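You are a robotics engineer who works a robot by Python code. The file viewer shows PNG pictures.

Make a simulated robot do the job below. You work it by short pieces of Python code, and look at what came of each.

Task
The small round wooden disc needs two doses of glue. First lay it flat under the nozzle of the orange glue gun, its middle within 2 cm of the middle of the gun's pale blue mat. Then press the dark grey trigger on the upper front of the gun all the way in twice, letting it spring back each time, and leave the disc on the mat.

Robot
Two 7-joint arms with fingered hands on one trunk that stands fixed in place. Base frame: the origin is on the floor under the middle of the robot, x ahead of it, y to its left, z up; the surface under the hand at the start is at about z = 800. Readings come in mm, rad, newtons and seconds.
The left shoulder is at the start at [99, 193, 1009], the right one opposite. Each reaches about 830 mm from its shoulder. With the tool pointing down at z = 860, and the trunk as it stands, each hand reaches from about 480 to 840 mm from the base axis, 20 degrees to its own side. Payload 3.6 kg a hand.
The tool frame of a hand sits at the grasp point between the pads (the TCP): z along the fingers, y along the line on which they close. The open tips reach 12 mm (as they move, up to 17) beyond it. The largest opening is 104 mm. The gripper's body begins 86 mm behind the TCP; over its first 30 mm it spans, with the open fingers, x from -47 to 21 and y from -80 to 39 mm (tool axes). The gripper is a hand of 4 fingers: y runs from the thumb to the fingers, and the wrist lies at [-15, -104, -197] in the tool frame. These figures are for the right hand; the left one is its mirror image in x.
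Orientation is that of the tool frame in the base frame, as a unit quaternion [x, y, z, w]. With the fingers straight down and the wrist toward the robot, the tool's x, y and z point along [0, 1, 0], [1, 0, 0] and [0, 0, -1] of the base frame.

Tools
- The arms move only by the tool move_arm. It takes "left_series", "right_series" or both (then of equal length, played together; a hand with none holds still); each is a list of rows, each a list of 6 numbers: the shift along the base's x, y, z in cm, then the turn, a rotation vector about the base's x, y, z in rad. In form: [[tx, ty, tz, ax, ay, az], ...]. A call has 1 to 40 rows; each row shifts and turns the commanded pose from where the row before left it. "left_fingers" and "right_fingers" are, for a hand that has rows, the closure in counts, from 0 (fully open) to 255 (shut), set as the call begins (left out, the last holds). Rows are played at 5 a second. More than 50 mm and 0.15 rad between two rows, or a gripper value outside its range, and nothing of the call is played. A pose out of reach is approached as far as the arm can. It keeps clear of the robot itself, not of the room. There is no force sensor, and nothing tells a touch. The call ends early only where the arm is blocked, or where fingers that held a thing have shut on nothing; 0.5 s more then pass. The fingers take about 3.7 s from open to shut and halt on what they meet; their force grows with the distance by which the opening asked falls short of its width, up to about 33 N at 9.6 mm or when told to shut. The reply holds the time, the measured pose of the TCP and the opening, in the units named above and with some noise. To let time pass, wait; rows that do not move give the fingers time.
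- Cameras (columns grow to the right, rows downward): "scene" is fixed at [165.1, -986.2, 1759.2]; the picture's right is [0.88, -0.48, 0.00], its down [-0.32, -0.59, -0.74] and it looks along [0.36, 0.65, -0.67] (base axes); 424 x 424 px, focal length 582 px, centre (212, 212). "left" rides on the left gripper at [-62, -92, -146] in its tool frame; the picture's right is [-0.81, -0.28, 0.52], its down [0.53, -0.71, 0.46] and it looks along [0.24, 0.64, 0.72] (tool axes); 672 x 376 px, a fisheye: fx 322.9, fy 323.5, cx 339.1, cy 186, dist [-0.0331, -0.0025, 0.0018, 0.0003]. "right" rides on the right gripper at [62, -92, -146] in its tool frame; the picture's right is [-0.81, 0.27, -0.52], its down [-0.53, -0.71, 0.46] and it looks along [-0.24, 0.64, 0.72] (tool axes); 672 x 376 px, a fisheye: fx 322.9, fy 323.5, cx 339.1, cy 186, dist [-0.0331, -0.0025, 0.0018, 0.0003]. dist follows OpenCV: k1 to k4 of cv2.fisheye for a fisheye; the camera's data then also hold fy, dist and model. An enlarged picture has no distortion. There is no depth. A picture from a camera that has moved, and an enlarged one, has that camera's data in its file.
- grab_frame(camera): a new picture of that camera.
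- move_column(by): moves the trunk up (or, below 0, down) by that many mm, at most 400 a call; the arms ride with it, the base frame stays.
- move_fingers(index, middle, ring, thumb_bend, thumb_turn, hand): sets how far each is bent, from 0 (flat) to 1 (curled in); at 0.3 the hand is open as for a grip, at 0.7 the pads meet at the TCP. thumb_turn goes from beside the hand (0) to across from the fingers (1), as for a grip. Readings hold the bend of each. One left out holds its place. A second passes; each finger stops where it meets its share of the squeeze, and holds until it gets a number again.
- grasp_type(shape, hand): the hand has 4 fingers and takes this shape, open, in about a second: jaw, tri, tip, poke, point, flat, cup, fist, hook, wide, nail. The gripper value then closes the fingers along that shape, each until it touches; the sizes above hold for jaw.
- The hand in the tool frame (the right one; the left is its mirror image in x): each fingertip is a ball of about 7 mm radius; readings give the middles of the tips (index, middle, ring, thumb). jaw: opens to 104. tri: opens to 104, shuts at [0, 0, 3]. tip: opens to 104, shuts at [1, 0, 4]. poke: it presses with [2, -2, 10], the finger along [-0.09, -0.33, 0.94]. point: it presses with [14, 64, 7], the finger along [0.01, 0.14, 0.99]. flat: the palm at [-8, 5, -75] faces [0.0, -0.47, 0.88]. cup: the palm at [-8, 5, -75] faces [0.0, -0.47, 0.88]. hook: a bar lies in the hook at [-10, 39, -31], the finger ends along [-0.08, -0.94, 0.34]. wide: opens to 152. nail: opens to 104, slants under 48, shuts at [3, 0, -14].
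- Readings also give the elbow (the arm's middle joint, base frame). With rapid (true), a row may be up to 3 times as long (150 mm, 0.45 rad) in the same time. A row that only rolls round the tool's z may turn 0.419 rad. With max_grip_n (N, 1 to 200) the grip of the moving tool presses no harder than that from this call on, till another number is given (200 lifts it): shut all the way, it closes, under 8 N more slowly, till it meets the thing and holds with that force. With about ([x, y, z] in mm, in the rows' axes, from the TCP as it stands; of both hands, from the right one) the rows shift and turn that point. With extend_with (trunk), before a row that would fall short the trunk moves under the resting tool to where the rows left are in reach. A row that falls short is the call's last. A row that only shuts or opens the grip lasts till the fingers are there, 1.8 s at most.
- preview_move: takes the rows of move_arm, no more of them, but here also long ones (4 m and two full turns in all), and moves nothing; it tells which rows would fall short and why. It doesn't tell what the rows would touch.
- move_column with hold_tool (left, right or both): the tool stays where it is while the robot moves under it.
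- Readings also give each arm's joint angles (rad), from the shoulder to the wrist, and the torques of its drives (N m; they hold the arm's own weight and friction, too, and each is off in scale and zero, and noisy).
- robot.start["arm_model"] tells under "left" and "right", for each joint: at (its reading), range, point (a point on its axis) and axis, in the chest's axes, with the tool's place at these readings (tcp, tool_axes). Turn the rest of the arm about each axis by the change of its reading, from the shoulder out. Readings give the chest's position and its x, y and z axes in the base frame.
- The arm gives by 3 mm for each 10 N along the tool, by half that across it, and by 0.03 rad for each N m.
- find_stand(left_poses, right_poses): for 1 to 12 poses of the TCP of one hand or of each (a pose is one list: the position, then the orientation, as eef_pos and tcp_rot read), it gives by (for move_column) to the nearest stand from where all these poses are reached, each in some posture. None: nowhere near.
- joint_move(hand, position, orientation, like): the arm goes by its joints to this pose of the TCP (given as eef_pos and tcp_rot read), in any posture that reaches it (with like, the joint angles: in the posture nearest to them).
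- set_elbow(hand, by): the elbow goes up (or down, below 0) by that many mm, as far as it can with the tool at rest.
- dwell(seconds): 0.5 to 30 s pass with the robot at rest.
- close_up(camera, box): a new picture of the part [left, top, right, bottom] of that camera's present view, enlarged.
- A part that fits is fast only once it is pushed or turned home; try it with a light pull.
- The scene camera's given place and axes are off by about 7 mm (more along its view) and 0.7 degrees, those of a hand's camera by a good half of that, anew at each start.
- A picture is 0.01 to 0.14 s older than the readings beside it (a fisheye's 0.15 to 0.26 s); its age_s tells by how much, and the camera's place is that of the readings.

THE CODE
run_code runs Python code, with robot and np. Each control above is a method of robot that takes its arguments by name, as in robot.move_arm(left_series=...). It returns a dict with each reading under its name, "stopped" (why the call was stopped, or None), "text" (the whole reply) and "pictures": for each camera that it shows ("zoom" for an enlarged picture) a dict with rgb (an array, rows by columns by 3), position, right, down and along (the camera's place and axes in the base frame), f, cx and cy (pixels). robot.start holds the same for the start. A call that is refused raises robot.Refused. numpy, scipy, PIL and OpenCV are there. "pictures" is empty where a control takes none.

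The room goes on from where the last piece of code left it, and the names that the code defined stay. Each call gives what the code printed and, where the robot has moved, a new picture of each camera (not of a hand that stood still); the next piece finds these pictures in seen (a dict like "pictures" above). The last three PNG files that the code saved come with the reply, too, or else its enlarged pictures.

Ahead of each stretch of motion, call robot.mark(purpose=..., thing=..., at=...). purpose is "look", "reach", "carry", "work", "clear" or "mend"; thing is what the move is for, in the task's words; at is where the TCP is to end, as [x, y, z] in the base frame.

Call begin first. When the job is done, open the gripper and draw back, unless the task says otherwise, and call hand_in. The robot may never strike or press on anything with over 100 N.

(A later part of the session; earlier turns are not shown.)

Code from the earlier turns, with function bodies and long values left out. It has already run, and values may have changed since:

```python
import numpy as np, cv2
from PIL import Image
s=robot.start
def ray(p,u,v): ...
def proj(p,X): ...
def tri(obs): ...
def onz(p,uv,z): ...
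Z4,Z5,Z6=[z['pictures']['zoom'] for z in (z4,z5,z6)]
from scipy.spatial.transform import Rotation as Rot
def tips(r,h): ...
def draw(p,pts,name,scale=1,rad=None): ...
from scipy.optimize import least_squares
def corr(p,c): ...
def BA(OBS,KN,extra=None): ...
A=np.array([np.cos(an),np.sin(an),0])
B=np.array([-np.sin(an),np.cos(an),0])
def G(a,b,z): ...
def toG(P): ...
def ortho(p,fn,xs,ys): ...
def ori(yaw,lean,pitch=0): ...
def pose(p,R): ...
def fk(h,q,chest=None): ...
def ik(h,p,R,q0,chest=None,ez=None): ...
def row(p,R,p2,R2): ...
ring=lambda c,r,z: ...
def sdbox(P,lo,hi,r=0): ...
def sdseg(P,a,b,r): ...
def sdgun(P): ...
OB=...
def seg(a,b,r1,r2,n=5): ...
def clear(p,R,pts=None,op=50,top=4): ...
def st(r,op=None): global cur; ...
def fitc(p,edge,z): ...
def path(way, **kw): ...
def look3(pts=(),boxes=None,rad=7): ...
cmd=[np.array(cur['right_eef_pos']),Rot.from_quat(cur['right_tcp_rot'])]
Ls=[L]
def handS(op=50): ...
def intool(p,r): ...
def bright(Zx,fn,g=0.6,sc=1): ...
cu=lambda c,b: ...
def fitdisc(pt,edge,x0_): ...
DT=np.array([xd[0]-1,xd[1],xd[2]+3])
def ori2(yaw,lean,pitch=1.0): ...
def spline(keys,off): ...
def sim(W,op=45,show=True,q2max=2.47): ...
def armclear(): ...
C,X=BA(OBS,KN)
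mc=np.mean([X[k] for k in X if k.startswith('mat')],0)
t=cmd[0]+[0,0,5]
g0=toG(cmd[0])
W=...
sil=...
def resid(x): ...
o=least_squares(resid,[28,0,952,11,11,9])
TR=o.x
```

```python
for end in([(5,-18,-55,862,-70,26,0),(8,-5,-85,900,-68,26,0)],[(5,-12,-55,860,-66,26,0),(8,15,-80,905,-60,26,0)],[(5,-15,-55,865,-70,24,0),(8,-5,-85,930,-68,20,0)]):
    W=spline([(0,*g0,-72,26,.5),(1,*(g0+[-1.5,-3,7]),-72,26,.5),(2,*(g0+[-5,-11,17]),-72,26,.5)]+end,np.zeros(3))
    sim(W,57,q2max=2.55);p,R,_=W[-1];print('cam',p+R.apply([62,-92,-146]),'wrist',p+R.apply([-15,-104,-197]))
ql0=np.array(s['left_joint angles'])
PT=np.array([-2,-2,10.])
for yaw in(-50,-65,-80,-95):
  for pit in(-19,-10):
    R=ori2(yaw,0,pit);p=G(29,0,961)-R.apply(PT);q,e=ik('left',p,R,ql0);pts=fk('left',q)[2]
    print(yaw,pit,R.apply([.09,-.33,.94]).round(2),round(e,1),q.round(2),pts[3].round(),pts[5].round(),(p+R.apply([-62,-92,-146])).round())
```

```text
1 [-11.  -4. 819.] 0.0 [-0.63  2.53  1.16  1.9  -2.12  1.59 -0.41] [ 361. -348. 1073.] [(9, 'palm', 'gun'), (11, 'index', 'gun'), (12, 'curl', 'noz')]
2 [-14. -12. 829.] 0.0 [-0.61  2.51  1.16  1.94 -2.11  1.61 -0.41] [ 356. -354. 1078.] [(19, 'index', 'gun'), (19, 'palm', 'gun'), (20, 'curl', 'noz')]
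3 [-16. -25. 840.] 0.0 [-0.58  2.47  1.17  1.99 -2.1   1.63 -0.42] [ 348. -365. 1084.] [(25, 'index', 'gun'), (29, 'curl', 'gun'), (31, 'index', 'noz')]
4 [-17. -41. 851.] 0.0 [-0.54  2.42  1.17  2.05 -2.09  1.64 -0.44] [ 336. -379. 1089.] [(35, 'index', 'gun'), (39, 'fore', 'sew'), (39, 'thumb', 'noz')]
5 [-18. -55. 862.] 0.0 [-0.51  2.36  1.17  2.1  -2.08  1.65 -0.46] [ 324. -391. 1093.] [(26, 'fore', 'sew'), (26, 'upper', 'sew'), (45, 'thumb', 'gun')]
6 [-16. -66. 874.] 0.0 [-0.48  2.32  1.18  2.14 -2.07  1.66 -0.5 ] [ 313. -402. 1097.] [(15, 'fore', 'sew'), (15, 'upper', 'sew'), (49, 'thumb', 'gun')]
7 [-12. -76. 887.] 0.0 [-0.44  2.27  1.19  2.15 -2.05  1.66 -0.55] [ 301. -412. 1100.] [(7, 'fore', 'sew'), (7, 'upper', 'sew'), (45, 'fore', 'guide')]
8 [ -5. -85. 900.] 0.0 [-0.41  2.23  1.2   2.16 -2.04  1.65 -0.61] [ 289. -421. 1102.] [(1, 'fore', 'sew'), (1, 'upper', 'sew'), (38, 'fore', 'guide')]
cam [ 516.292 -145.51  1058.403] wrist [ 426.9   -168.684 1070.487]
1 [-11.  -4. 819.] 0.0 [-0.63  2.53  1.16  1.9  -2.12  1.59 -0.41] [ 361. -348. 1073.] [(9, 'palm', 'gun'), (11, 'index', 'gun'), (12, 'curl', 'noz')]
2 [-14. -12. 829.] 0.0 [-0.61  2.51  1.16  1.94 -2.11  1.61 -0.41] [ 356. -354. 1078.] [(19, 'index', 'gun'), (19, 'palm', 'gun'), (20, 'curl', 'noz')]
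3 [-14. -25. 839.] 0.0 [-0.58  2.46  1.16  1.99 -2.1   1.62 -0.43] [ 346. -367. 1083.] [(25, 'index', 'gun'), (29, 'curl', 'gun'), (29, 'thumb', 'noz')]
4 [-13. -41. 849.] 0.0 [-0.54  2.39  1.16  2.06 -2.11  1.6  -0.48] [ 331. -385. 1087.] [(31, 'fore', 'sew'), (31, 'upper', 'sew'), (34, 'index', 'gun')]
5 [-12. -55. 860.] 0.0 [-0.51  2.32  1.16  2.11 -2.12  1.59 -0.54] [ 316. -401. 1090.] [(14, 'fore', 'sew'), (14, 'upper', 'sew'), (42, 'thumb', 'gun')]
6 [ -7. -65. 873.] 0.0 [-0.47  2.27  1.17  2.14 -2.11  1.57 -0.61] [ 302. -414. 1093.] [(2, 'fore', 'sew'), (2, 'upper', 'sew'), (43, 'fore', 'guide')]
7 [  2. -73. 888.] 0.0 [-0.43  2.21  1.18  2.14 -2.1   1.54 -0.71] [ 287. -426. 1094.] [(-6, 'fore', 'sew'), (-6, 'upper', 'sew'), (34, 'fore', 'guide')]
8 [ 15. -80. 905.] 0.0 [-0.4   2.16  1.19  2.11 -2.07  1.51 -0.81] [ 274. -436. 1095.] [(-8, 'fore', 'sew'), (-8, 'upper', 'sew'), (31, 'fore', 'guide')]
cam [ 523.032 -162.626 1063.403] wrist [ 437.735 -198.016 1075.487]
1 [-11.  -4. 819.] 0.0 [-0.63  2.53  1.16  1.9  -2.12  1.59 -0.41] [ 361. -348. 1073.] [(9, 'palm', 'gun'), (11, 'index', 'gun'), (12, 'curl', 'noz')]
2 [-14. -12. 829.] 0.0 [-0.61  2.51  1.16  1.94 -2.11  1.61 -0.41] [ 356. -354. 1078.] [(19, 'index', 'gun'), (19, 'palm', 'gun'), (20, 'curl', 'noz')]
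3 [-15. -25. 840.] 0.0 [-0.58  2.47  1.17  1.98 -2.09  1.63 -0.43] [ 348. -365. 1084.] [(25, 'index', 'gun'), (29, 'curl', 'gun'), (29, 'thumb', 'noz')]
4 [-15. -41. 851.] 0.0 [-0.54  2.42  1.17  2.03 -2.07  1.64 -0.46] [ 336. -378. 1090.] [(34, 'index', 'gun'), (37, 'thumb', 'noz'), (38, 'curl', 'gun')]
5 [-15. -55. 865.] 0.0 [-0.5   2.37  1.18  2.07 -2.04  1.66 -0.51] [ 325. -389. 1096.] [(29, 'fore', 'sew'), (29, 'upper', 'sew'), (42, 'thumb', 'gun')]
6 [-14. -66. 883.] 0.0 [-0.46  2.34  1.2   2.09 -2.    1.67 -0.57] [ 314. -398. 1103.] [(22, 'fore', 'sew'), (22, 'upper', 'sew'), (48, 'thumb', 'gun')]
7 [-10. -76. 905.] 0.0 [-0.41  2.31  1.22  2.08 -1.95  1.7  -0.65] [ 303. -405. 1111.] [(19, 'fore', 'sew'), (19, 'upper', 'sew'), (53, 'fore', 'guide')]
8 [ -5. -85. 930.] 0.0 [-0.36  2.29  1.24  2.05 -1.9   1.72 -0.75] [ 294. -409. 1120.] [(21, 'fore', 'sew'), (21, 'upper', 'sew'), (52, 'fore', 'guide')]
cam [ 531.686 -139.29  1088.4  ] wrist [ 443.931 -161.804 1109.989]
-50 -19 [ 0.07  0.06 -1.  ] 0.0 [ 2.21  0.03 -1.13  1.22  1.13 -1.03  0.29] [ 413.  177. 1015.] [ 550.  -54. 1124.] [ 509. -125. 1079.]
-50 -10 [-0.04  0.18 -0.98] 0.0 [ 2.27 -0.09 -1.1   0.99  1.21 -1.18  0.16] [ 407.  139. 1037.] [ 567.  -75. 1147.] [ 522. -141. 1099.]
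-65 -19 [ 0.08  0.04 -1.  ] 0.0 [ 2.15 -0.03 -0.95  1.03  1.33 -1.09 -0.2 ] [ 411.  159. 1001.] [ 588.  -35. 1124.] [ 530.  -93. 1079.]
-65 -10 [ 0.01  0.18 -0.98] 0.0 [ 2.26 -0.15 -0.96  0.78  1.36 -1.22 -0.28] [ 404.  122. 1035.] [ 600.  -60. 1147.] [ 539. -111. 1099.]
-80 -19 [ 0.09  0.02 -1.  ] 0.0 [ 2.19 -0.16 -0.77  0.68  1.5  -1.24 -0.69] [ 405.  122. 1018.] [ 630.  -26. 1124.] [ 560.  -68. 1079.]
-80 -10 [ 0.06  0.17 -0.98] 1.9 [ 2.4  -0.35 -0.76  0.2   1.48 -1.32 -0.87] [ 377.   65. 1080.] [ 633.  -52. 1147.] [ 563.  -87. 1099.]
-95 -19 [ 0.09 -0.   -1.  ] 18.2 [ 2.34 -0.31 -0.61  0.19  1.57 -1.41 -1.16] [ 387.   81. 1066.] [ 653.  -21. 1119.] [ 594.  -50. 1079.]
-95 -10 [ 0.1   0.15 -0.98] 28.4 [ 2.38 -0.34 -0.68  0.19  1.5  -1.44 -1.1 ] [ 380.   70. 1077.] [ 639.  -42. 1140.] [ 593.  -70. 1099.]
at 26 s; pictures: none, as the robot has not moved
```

```python
pl0=np.array(s['left_eef_pos']);Rl0=Rot.from_quat(s['left_tcp_rot']);TZ=3
LS=[(pl0+Rl0.apply(c*np.array([-1,1,1])),r) for v in handS(104).values() for c,r in v];ptl=fk('left',ql0)[2];LS+=[(ptl[5],48)]+seg(ptl[3],ptl[3]+(ptl[5]-ptl[3])*.68,58,60,7)
LC=toG(np.array([c for c,r in LS]));LR=np.array([r for c,r in LS]);TZ=-7
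OB['left']=lambda P:(np.linalg.norm(P[:,None]-LC[None],axis=-1)-LR).min(1)
for yw in(-28,-36):
    W=spline([(0,*g0,-72,26,.5),(1,*(g0+[-1.5,-3,7]),-72,26,.5),(2,*(g0+[-5,-11,17]),-72,26,.5),(4,-23,-40,860,-65,23,-2),(7,-18,-42,930,-50,14,-9),(10,8,-18,982,yw-3,6,-16),(12,26,-3,996,yw,3,-18),(14,28,-1,970,yw,3,-18),(15,28,-1,958,yw,3,-18)],np.zeros(3))
    sim(W,57,q2max=2.55);p,R,_=W[-1];print(R.apply([-.09,-.33,.94]),toG(p+R.apply([2,-2,10])))
```

```text
1 [-11.  -4. 819.] 0.0 [-0.63  2.53  1.16  1.9  -2.12  1.59 -0.41] [ 361. -348. 1073.] [(9, 'palm', 'gun'), (11, 'index', 'gun'), (12, 'curl', 'noz')]
2 [-14. -12. 829.] 0.0 [-0.61  2.51  1.16  1.94 -2.11  1.61 -0.41] [ 356. -354. 1078.] [(19, 'index', 'gun'), (19, 'palm', 'gun'), (20, 'curl', 'noz')]
3 [-20. -28. 843.] 0.0 [-0.56  2.46  1.17  2.01 -2.09  1.63 -0.45] [ 345. -368. 1087.] [(25, 'index', 'gun'), (31, 'curl', 'gun'), (32, 'index', 'noz')]
4 [-23. -40. 860.] 0.0 [-0.51  2.42  1.17  2.07 -2.08  1.63 -0.55] [ 333. -379. 1097.] [(29, 'index', 'gun'), (38, 'index', 'noz'), (39, 'curl', 'gun')]
5 [-22. -41. 882.] 0.0 [-0.46  2.41  1.18  2.06 -2.05  1.63 -0.68] [ 327. -381. 1109.] [(27, 'index', 'gun'), (41, 'curl', 'gun'), (41, 'fore', 'sew')]
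6 [-21. -42. 907.] 0.0 [-0.4   2.41  1.19  2.05 -2.02  1.64 -0.83] [ 320. -381. 1122.] [(25, 'index', 'gun'), (30, 'index', 'trig'), (42, 'curl', 'gun')]
7 [-18. -42. 930.] 0.0 [-0.35  2.4   1.2   2.03 -2.    1.63 -0.98] [ 314. -382. 1133.] [(26, 'index', 'gun'), (26, 'index', 'trig'), (38, 'cam', 'left')]
8 [-12. -37. 950.] 0.0 [-0.31  2.4   1.2   2.01 -2.01  1.59 -1.14] [ 308. -383. 1140.] [(18, 'index', 'trig'), (25, 'index', 'gun'), (32, 'cam', 'left')]
9 [ -2. -28. 969.] 0.0 [-0.29  2.39  1.2   1.97 -2.03  1.53 -1.31] [ 304. -384. 1145.] [(19, 'index', 'trig'), (24, 'index', 'gun'), (29, 'cam', 'left')]
10 [  8. -18. 982.] 0.0 [-0.28  2.41  1.2   1.92 -2.04  1.48 -1.42] [ 304. -381. 1148.] [(25, 'index', 'gun'), (28, 'cam', 'left'), (32, 'index', 'trig')]
11 [ 19.  -9. 991.] 0.0 [-0.27  2.43  1.19  1.86 -2.05  1.46 -1.49] [ 308. -374. 1152.] [(24, 'index', 'gun'), (27, 'cam', 'left'), (33, 'index', 'stick')]
12 [ 26.  -3. 996.] 0.0 [-0.28  2.45  1.19  1.81 -2.05  1.44 -1.53] [ 311. -370. 1153.] [(25, 'index', 'gun'), (28, 'cam', 'left'), (30, 'index', 'stick')]
13 [ 27.  -2. 986.] 0.0 [-0.29  2.45  1.18  1.82 -2.07  1.43 -1.51] [ 314. -370. 1149.] [(15, 'index', 'gun'), (24, 'index', 'stick'), (26, 'thumb', 'trig')]
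14 [ 28.  -1. 970.] 0.0 [-0.32  2.45  1.17  1.84 -2.1   1.42 -1.48] [ 317. -371. 1143.] [(3, 'index', 'gun'), (15, 'curl', 'gun'), (18, 'index', 'stick')]
15 [ 28.  -1. 958.] 0.0 [-0.34  2.44  1.16  1.85 -2.13  1.42 -1.46] [ 319. -372. 1139.] [(-4, 'index', 'gun'), (8, 'curl', 'gun'), (15, 'index', 'stick')]
[-0.039 -0.025 -0.999] [ 28.388   1.744 947.984]
1 [-11.  -4. 819.] 0.0 [-0.63  2.53  1.16  1.9  -2.12  1.59 -0.41] [ 361. -348. 1073.] [(9, 'palm', 'gun'), (11, 'index', 'gun'), (12, 'curl', 'noz')]
2 [-14. -12. 829.] 0.0 [-0.61  2.51  1.16  1.94 -2.11  1.61 -0.41] [ 356. -354. 1078.] [(19, 'index', 'gun'), (19, 'palm', 'gun'), (20, 'curl', 'noz')]
3 [-20. -28. 843.] 0.0 [-0.56  2.46  1.17  2.01 -2.09  1.63 -0.45] [ 345. -368. 1087.] [(25, 'index', 'gun'), (31, 'curl', 'gun'), (32, 'index', 'noz')]
4 [-23. -40. 860.] 0.0 [-0.51  2.42  1.17  2.07 -2.08  1.63 -0.55] [ 333. -379. 1097.] [(29, 'index', 'gun'), (38, 'index', 'noz'), (39, 'curl', 'gun')]
5 [-22. -41. 882.] 0.0 [-0.46  2.41  1.18  2.06 -2.05  1.63 -0.69] [ 326. -381. 1109.] [(27, 'index', 'gun'), (40, 'curl', 'gun'), (40, 'fore', 'sew')]
6 [-21. -42. 907.] 0.0 [-0.4   2.4   1.19  2.05 -2.02  1.63 -0.84] [ 319. -382. 1121.] [(25, 'index', 'gun'), (30, 'index', 'trig'), (42, 'curl', 'gun')]
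7 [-18. -42. 930.] 0.0 [-0.35  2.4   1.2   2.03 -2.    1.63 -0.98] [ 314. -382. 1133.] [(26, 'index', 'gun'), (26, 'index', 'trig'), (38, 'cam', 'left')]
8 [-12. -37. 950.] 0.0 [-0.32  2.42  1.2   1.99 -2.    1.62 -1.1 ] [ 312. -378. 1142.] [(19, 'index', 'trig'), (26, 'index', 'gun'), (29, 'cam', 'left')]
9 [ -2. -28. 969.] 0.0 [-0.29  2.45  1.2   1.93 -2.01  1.61 -1.22] [ 313. -370. 1150.] [(21, 'cam', 'left'), (21, 'index', 'trig'), (24, 'index', 'gun')]
10 [  8. -18. 982.] 0.0 [-0.28  2.48  1.19  1.87 -2.02  1.58 -1.31] [ 316. -362. 1155.] [(17, 'cam', 'left'), (24, 'index', 'gun'), (32, 'index', 'trig')]
11 [ 19.  -9. 991.] 0.0 [-0.28  2.51  1.19  1.8  -2.03  1.56 -1.39] [ 319. -355. 1158.] [(17, 'cam', 'left'), (23, 'index', 'gun'), (32, 'index', 'stick')]
12 [ 26.  -3. 996.] 0.0 [-0.28  2.53  1.18  1.76 -2.03  1.55 -1.43] [ 322. -350. 1159.] [(20, 'cam', 'left'), (24, 'index', 'gun'), (29, 'index', 'stick')]
13 [ 27.  -2. 986.] 0.0 [-0.3   2.53  1.17  1.77 -2.05  1.54 -1.41] [ 324. -350. 1156.] [(15, 'index', 'gun'), (18, 'cam', 'left'), (22, 'index', 'stick')]
14 [ 28.  -1. 970.] 0.0 [-0.32  2.52  1.16  1.79 -2.07  1.53 -1.38] [ 328. -351. 1149.] [(2, 'index', 'gun'), (16, 'curl', 'gun'), (16, 'index', 'stick')]
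15 [ 28.  -1. 958.] 0.0 [-0.34  2.52  1.15  1.8  -2.09  1.52 -1.35] [ 330. -352. 1145.] [(-5, 'index', 'gun'), (9, 'curl', 'gun'), (12, 'index', 'stick')]
[-0.042 -0.02  -0.999] [ 28.766   1.663 947.984]
at 26 s; pictures: none, as the robot has not moved
```

```python
yw=-28
W=spline([(0,*g0,-72,26,.5),(1,*(g0+[-1.5,-3,7]),-72,26,.5),(2,*(g0+[-5,-11,17]),-72,26,.5),(4,-23,-40,860,-65,23,-2),(7,-19,-43,930,-50,14,-9),(10,6,-19,982,yw-4,6,-16),(12,26,-3,994,yw,3,-18)],np.zeros(3))
robot.mark(purpose='reach',thing='dark grey trigger of the glue gun',at=W[-1][0].round().tolist())
r=path(W)
```

```text
stopped None
clock 29.1
right_eef_pos [638.8, -191.8, 993.9]
right_tcp_rot [0.843, 0.514, 0.104, 0.12]
right_grip_width 56.9
right_bend [0.52, 0.93, 0.95, 0.38, 1.0]
right_fingertips [[0.0, 37.0, -6.2], [-9.1, -3.5, -47.2], [-25.7, -6.8, -56.2], [0.1, -36.0, -8.0]]
right_joint angles [-0.279, 2.447, 1.194, 1.824, -2.058, 1.442, -1.527]
right_joint torques [13.86, 1.3, 7.12, -2.6, -0.94, -0.05, 0.25]
right_elbow [313.0, -374.5, 1149.5]
chest position [83.5, 0.7, 1020.1]
tips [[668.1, -207.6, 1011.2], [606.2, -175.0, 990.4]]
[(22, 'index', 'gun'), (28, 'index', 'stick'), (29, 'cam', 'left'), (32, 'thumb', 'trig'), (36, 'curl', 'gun')]
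cmd [ 638.016 -190.952  994.   ]
at 29 s; pictures: scene, right
```

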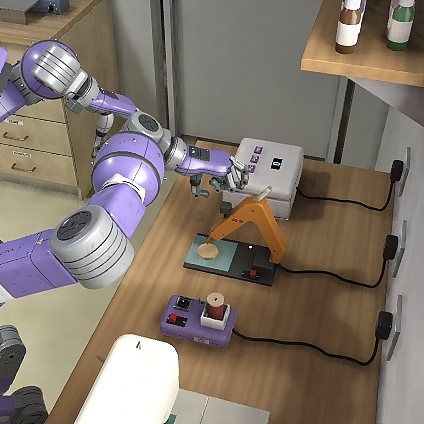

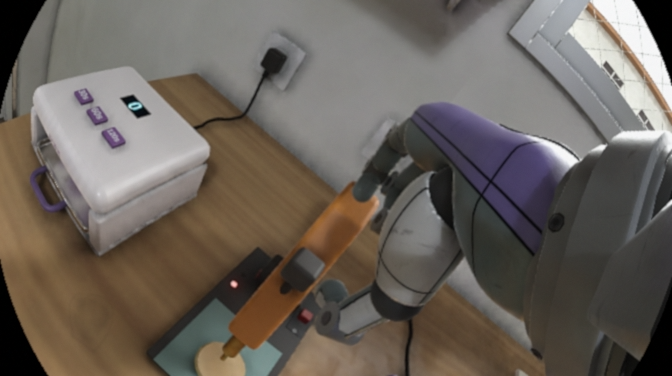

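```python
ZM=cu('scene',[175,215,246,286]);Image.fromarray(ZM['rgb']).resize((848,848),Image.BICUBIC).save('a.png')
im=ortho(corr(ZM,C['s']),lambda a,b:G(a,b,mc[2]+6),np.arange(-350,350)/5,np.arange(350,-350,-1)/5);Image.fromarray(im).save('b.png')
ZN=cu('left',[455,110,545,200]);Image.fromarray(ZN['rgb']).save('c.png')
```

```text
at 29 s; pictures: a.png, b.png, c.png
```

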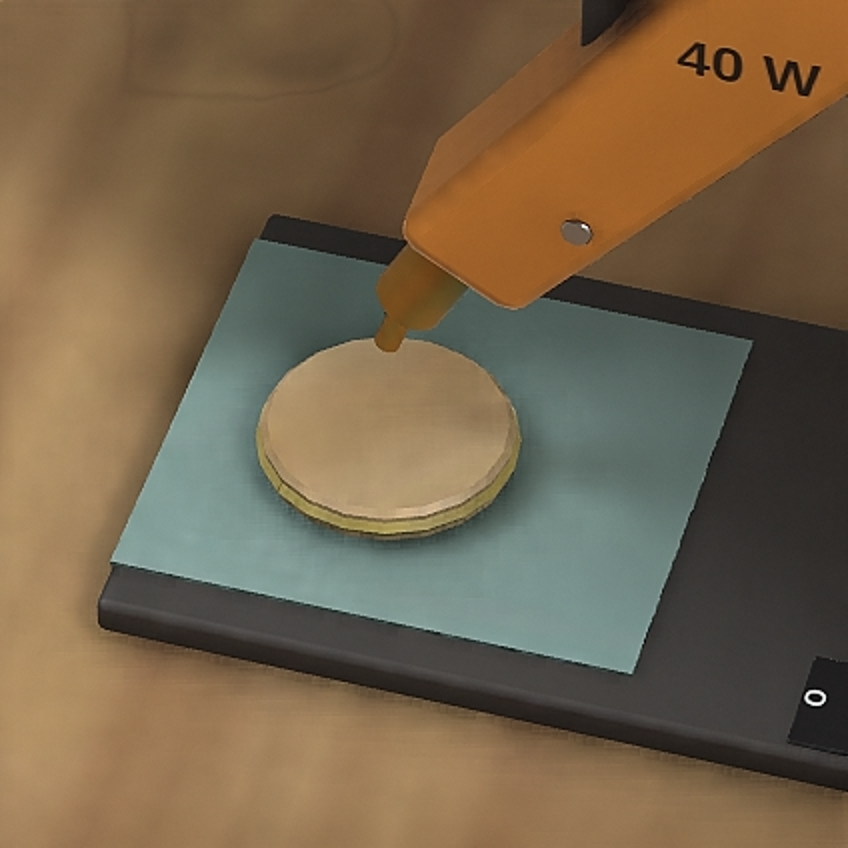

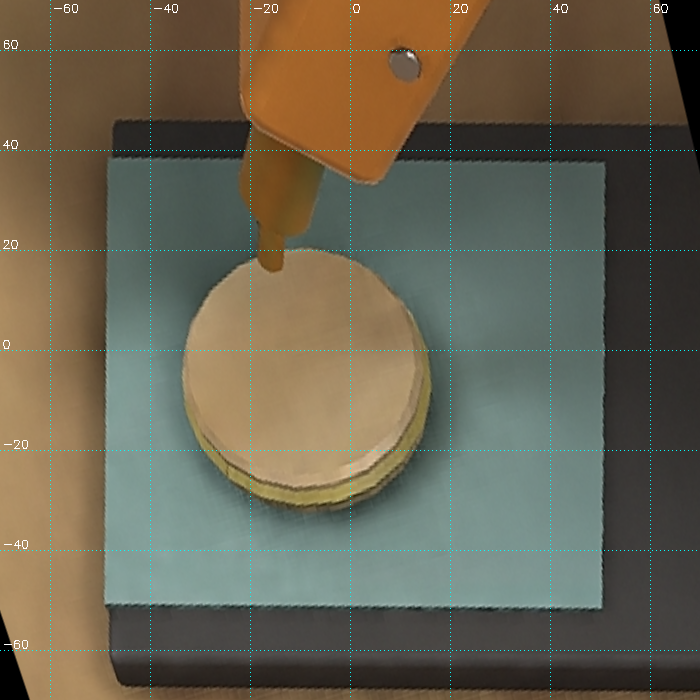

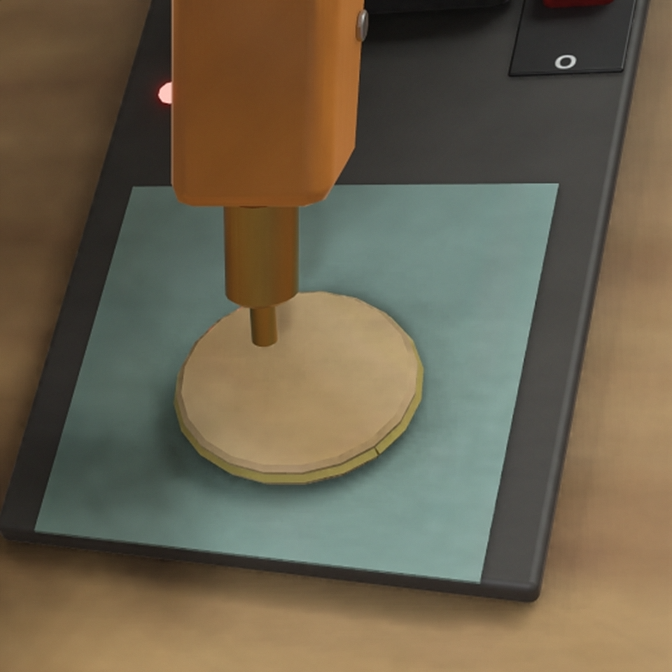

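```python
r=robot.grasp_type(shape='poke',hand='right');st(r,op=1)
top=[G(TR[0]+i*TR[3]*.7,TR[1]+j*TR[4]*.7,TR[2]+TR[5]) for i in(-1,0,1) for j in(-1,0,1)]
L=look3(top,{'right':[260,190,420,350],'left':[450,0,550,100],'scene':[195,165,266,236]});Ls.append(L)
print(toG(tips(cur,'right')))
```

```text
stopped None
clock 30.7
right_eef_pos [638.5, -192.0, 993.7]
right_tcp_rot [0.844, 0.512, 0.105, 0.119]
right_grip_width 0.0
right_bend [0.67, 0.9, 0.91, 1.0, 0.93]
right_fingertips [[1.8, 5.3, 5.4], [-9.7, -3.8, -41.0], [-24.5, -6.3, -49.2], [11.2, 0.3, -35.8]]
right_joint angles [-0.279, 2.445, 1.192, 1.827, -2.059, 1.442, -1.522]
right_joint torques [14.36, 1.61, 7.23, -2.82, -0.84, 0.06, 0.17]
right_elbow [313.0, -374.5, 1149.5]
chest position [83.5, 0.7, 1020.1]
tips [[645.4, -193.3, 990.3], [633.1, -178.8, 1028.4]]
[(29, 'cam', 'left'), (31, 'thumb', 'trig'), (34, 'index', 'gun'), (36, 'curl', 'gun'), (36, 'index', 'trig')]
right [325. 175.]
right [417.  67.]
left [146. 332.]
left [ 86. 238.]
scene [391. 341.]
scene [289. 140.]
[[  32.881    0.507  990.307]
 [  15.091  -19.537 1030.924]
 [  14.964  -35.478 1037.12 ]
 [  14.01     2.216 1028.409]]
at 31 s; pictures: scene, right, a.png, b.png, c.png
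```

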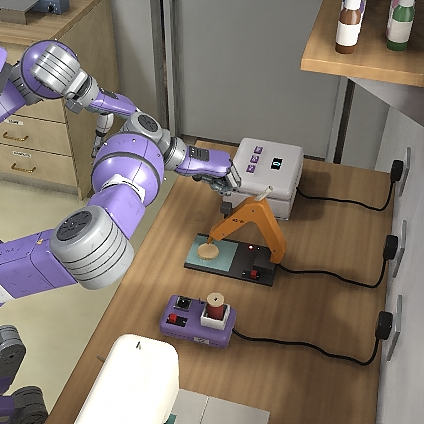

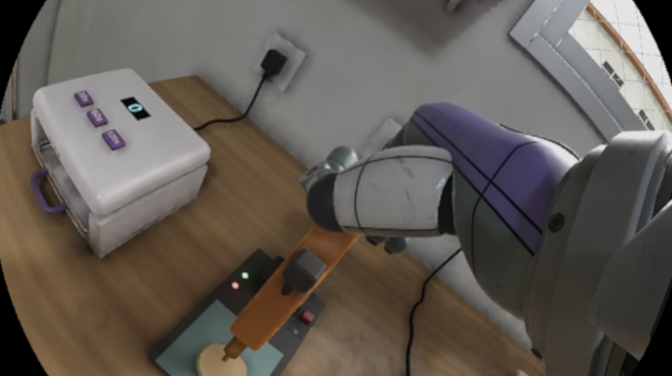

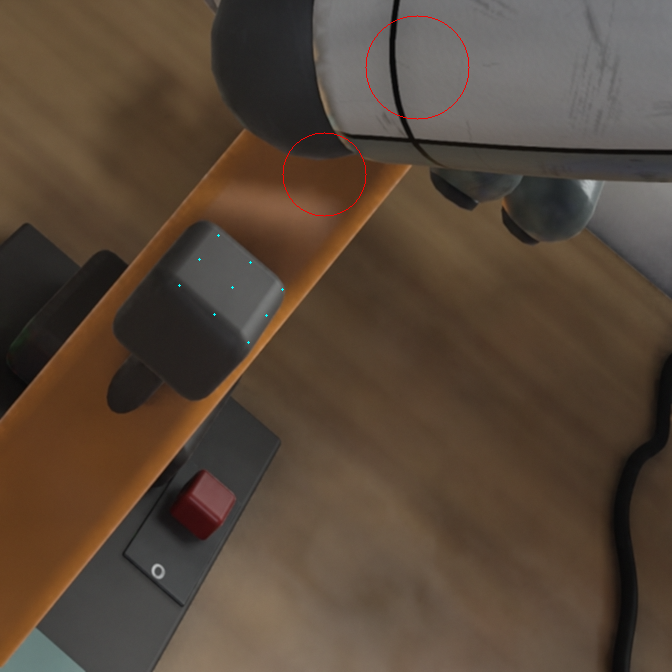

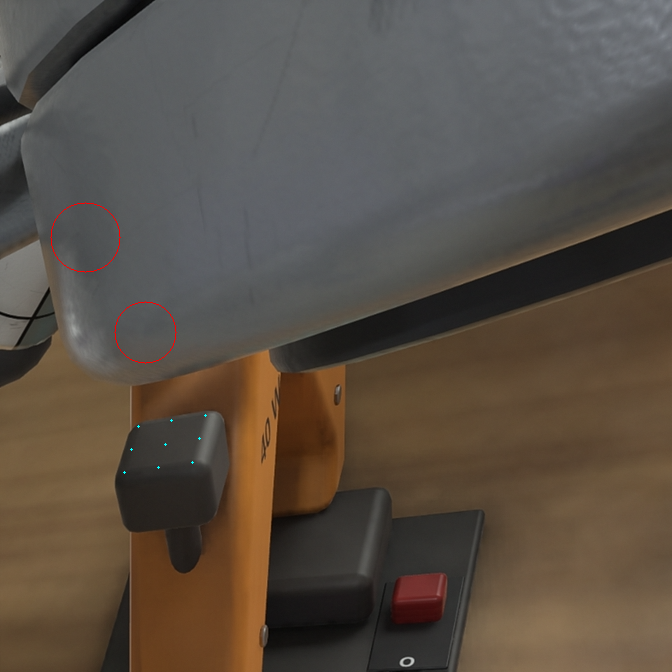

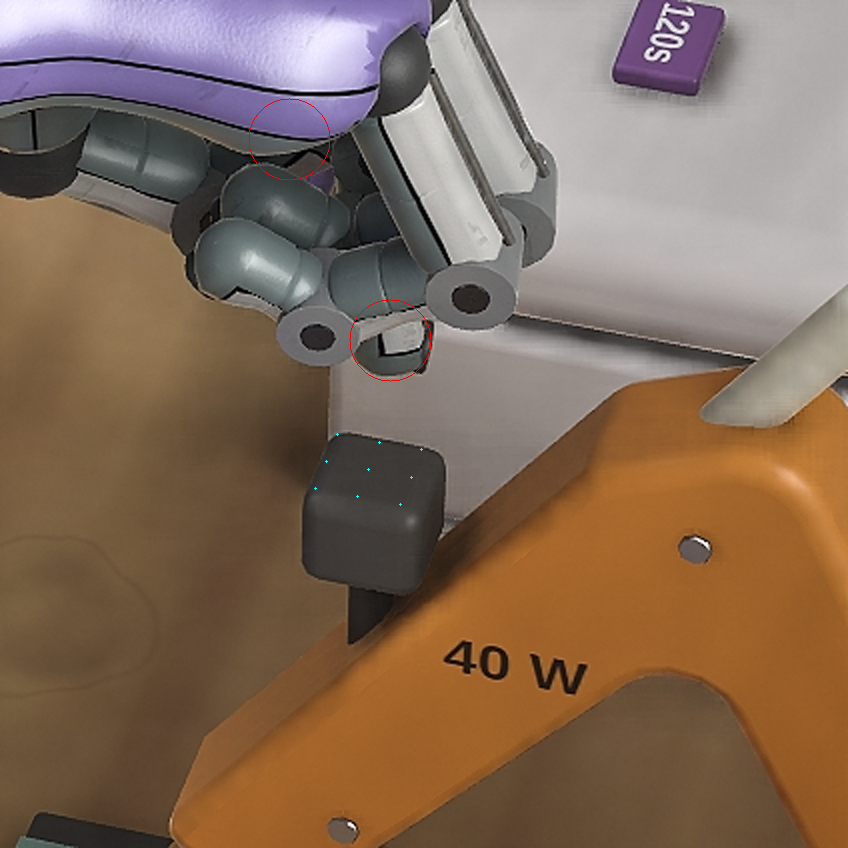

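```python
tip0=tips(cur,'right')[0];off=cmd[0]-tip0;Rq=cmd[1]
P_=lambda depth:G(30.5,0.3,TR[2]+TR[5]+7-depth)+off
robot.mark(purpose='work',thing='dark grey trigger of the glue gun',at=P_(12).round().tolist())
tau0=np.array(cur['right_joint torques']);ref=L
def force():
    q=np.array(cur['right_joint angles']);J=np.array([(fk('right',q+1e-4*np.eye(7)[i])[0]-fk('right',q)[0])/1e-4/1000 for i in range(7)])
    dt=np.array(cur['right_joint torques'])-tau0;return -(J[:,2]@dt)/(J[:,2]@J[:,2])
def view():
    global L
    L={'scene':cu('scene',[195,165,266,236]),'left':cu('left',[450,0,550,100]),'mat':cu('scene',[175,215,246,286])}
    Image.fromarray(np.hstack([ref['scene']['rgb'],L['scene']['rgb'],L['mat']['rgb']])).resize((1908,636),Image.BICUBIC).save('a.png')
    Image.fromarray(np.hstack([ref['left']['rgb'],L['left']['rgb']])).save('b.png')
    print('Fz',force(),'tip',toG(tips(cur,'right')[0]),'lag',np.array(cur['right_eef_pos'])-cmd[0])
r=path([(P_(-4),Rq,2),(P_(8),Rq,3)]);view()
```

```text
stopped None
clock 32.2
right_eef_pos [636.3, -189.6, 963.7]
right_tcp_rot [0.844, 0.513, 0.101, 0.122]
right_grip_width 0.0
right_bend [0.71, 0.93, 0.95, 1.0, 1.0]
right_fingertips [[1.5, -0.8, 3.0], [-9.4, -4.6, -47.5], [-24.8, -6.3, -56.2], [6.3, -3.5, -41.2]]
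right_joint angles [-0.311, 2.447, 1.152, 1.869, -2.107, 1.428, -1.456]
right_joint torques [12.76, 1.3, 6.47, -2.35, -0.41, 0.02, 0.16]
right_elbow [318.9, -372.9, 1141.6]
chest position [83.4, 0.8, 1020.2]
tips [[637.2, -188.2, 960.7], [624.0, -178.2, 1002.0]]
[(2, 'thumb', 'trig'), (6, 'index', 'trig'), (15, 'curl', 'gun'), (19, 'index', 'gun'), (22, 'curl', 'trig')]
cmd [ 636.173 -189.431  963.933]
Fz 2.7613433721727683 tip [ 23.497  -1.625 960.671] lag [ 0.127 -0.169 -0.233]
at 32 s; pictures: scene, right, a.png, b.png
```

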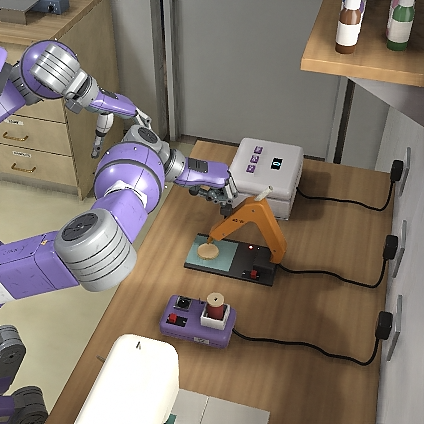

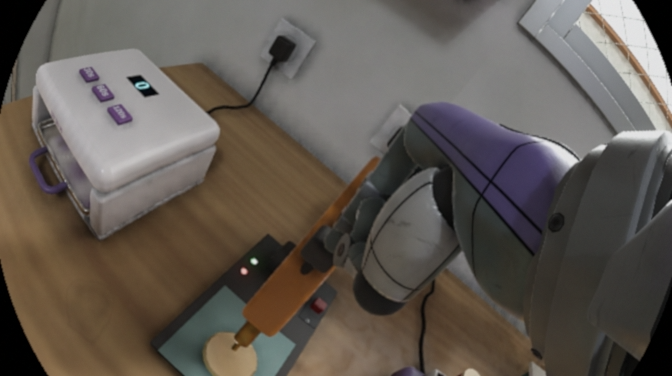

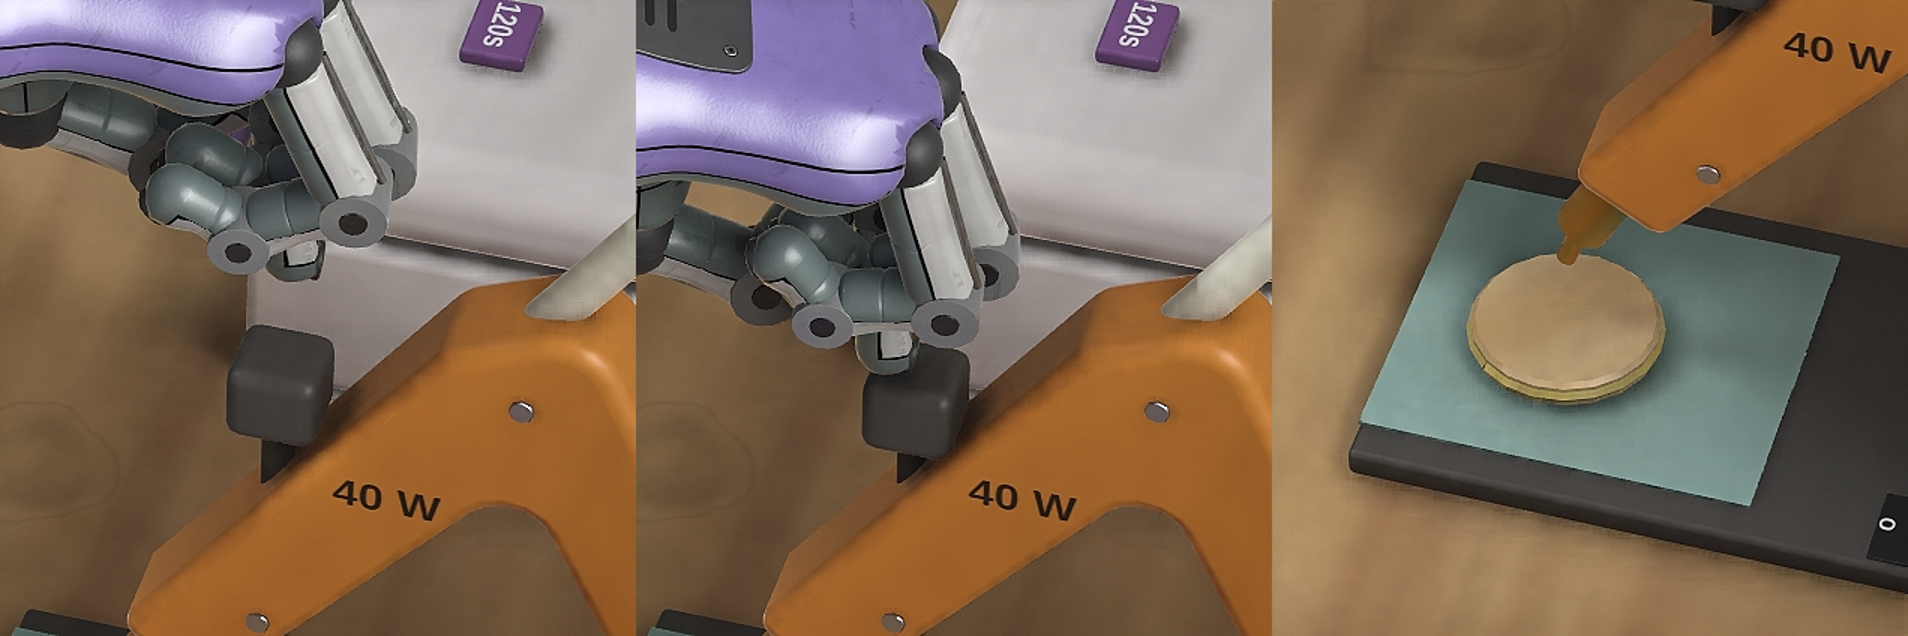

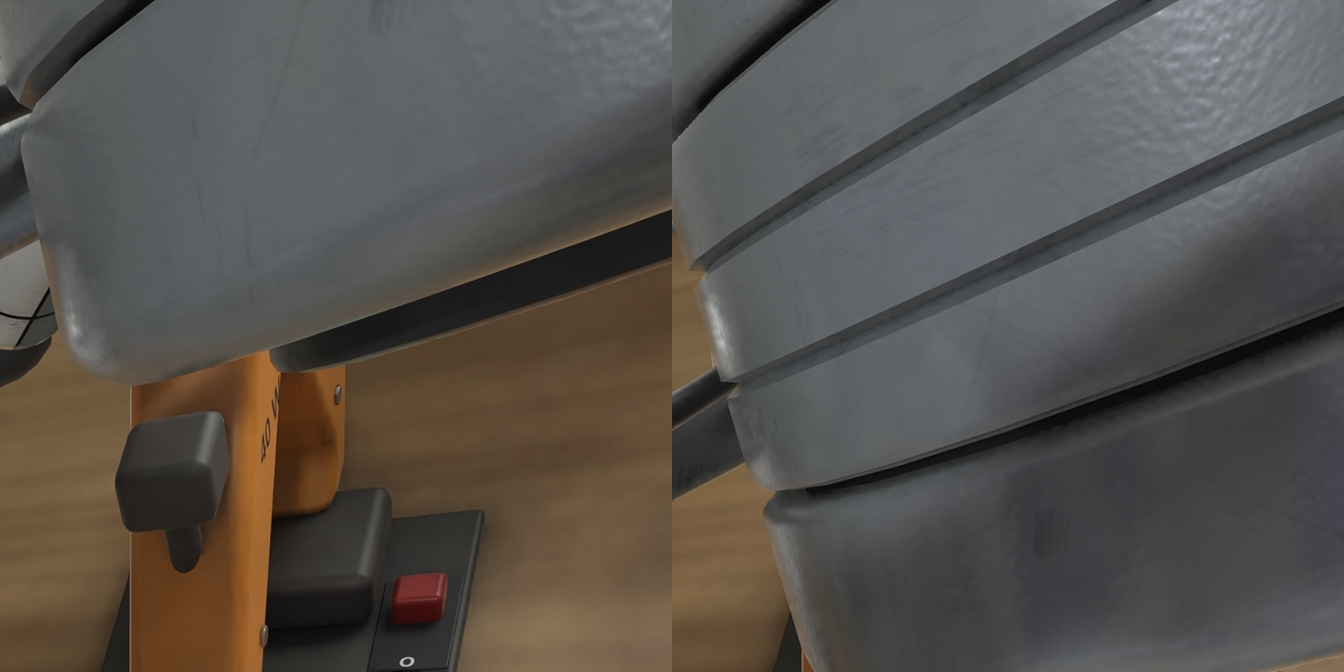

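```python
psc=corr(ref['scene'],C['s']);ppm=(proj(psc,G(22,-10,932))-proj(psc,G(22,-10,942)))[1]/10
def capy(Zx):
    im=Zx['rgb'].astype(float)[:,157:164].mean(1);m=(im.max(1)<85)&(im[:,0]-im[:,2]<18)
    y=280
    while m[y] or m[y+1]:y+=1
    return y
def depth():return (capy(L['scene'])-capy(ref['scene']))/ppm
print(ppm,capy(ref['scene']),depth())
off=off+4.5*A+1.2*B
r=path([(P_(13),Rq,2)]);view();print('depth',depth())
```

```text
2.12661025547668 289 4.232087180442308
stopped None
clock 33.1
right_eef_pos [639.5, -190.9, 960.7]
right_tcp_rot [0.844, 0.513, 0.101, 0.122]
right_grip_width 0.0
right_bend [0.71, 0.93, 0.95, 1.0, 1.0]
right_fingertips [[1.7, 0.0, 2.2], [-9.4, -4.6, -47.5], [-24.8, -6.3, -56.2], [6.3, -3.5, -41.2]]
right_joint angles [-0.318, 2.447, 1.145, 1.859, -2.115, 1.414, -1.456]
right_joint torques [11.83, 1.52, 5.59, -2.65, -0.49, 0.09, 0.15]
right_elbow [316.9, -373.6, 1142.6]
chest position [83.1, 0.8, 1020.2]
tips [[640.9, -189.6, 958.7], [627.2, -179.5, 999.0]]
[(-2, 'thumb', 'trig'), (3, 'index', 'trig'), (10, 'curl', 'gun'), (14, 'index', 'gun'), (19, 'curl', 'trig')]
cmd [ 640.223 -191.729  958.933]
Fz 4.369861710655377 tip [ 27.133  -0.008 958.687] lag [-0.723  0.829  1.767]
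depth 7.993942451946582
at 33 s; pictures: scene, right, a.png, b.png
```

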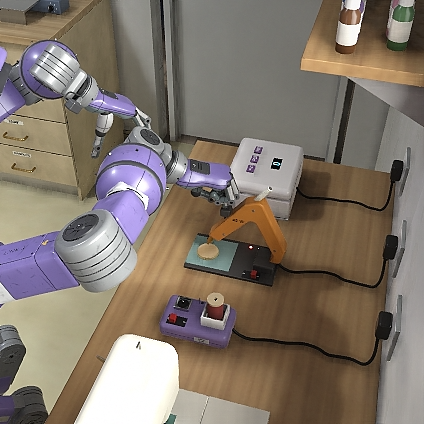

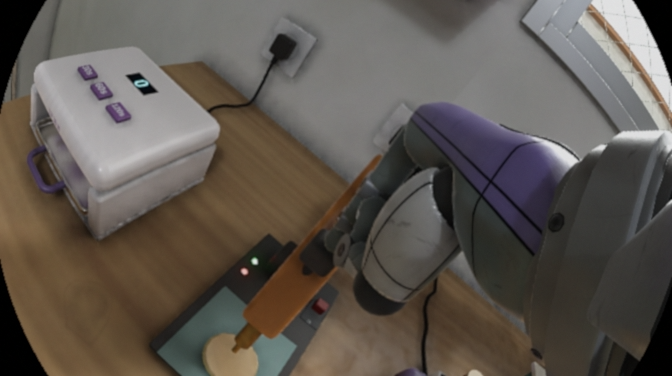

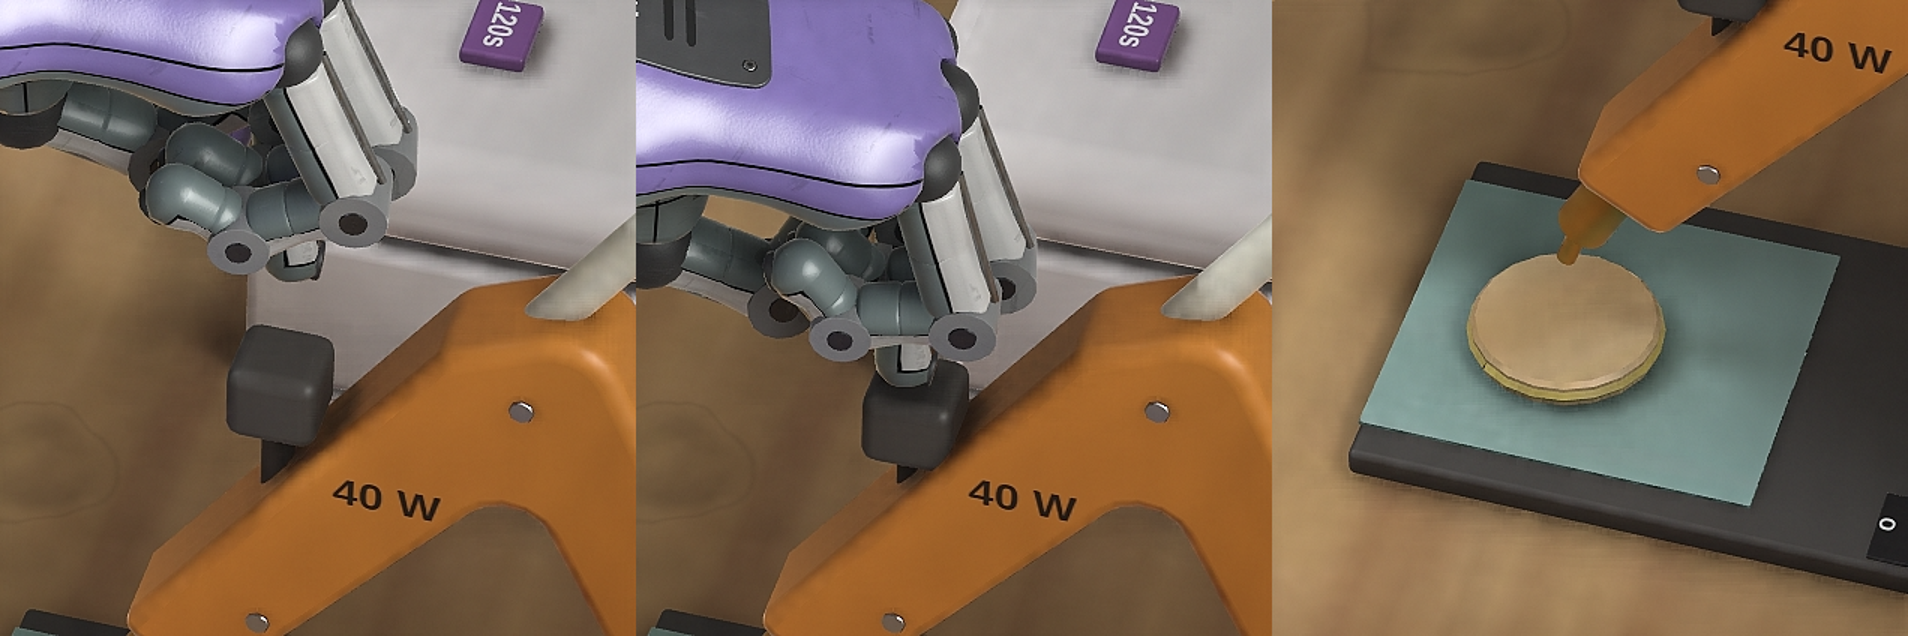

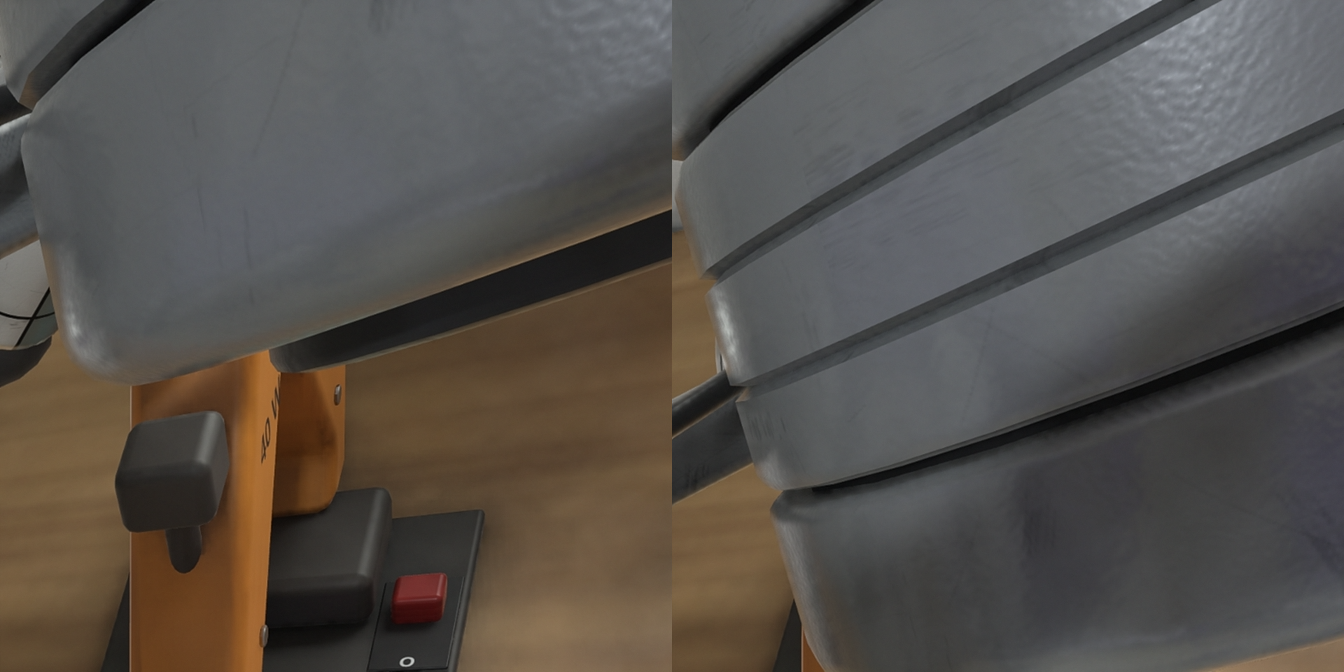

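```python
last=depth()
for dd in(18,22):
    r=path([(P_(dd),Rq,2)]);view();dn=depth();print('>>> depth',dd,dn)
    if dn-last<1.5 or force()>11:break
    last=dn
```

```text
stopped None
clock 33.8
right_eef_pos [638.8, -190.9, 957.1]
right_tcp_rot [0.844, 0.512, 0.102, 0.121]
right_grip_width 0.0
right_bend [0.71, 0.93, 0.95, 1.0, 1.0]
right_fingertips [[2.3, 1.6, 2.8], [-9.4, -4.6, -47.5], [-24.8, -6.3, -56.2], [6.3, -3.5, -41.2]]
right_joint angles [-0.323, 2.445, 1.138, 1.864, -2.124, 1.41, -1.445]
right_joint torques [10.7, 1.99, 5.02, -2.11, -0.2, -0.04, 0.18]
right_elbow [318.7, -371.5, 1142.3]
chest position [83.4, 0.2, 1019.8]
tips [[642.0, -189.8, 955.0], [626.5, -179.6, 995.5]]
[(-5, 'thumb', 'trig'), (-1, 'index', 'trig'), (8, 'curl', 'gun'), (13, 'index', 'gun'), (15, 'curl', 'trig')]
cmd [ 640.223 -191.729  953.933]
Fz 6.398722037387543 tip [ 28.082   0.593 955.046] lag [-1.423  0.829  3.167]
>>> depth 18 11.285565814512822
stopped None
clock 34.6
right_eef_pos [638.4, -190.6, 957.2]
right_tcp_rot [0.844, 0.512, 0.105, 0.124]
right_grip_width 0.0
right_bend [0.71, 0.93, 0.95, 1.0, 1.0]
right_fingertips [[1.7, 1.8, 3.0], [-9.4, -4.6, -47.5], [-24.8, -6.3, -56.2], [6.3, -3.5, -41.2]]
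right_joint angles [-0.323, 2.445, 1.136, 1.869, -2.131, 1.41, -1.438]
right_joint torques [8.21, 1.5, 3.19, -1.2, 0.75, -0.18, 0.05]
right_elbow [319.8, -374.7, 1140.6]
chest position [82.9, 0.3, 1019.9]
tips [[641.6, -190.2, 955.0], [625.8, -179.2, 995.4]]
[(-5, 'thumb', 'trig'), (-1, 'index', 'trig'), (9, 'curl', 'gun'), (13, 'index', 'gun'), (15, 'curl', 'trig')]
cmd [ 640.223 -191.729  949.933]
Fz 11.312759852172464 tip [ 28.02    0.046 955.013] lag [-1.823  1.129  7.267]
>>> depth 22 12.22602963238889
at 35 s; pictures: scene, right, a.png, b.png
```

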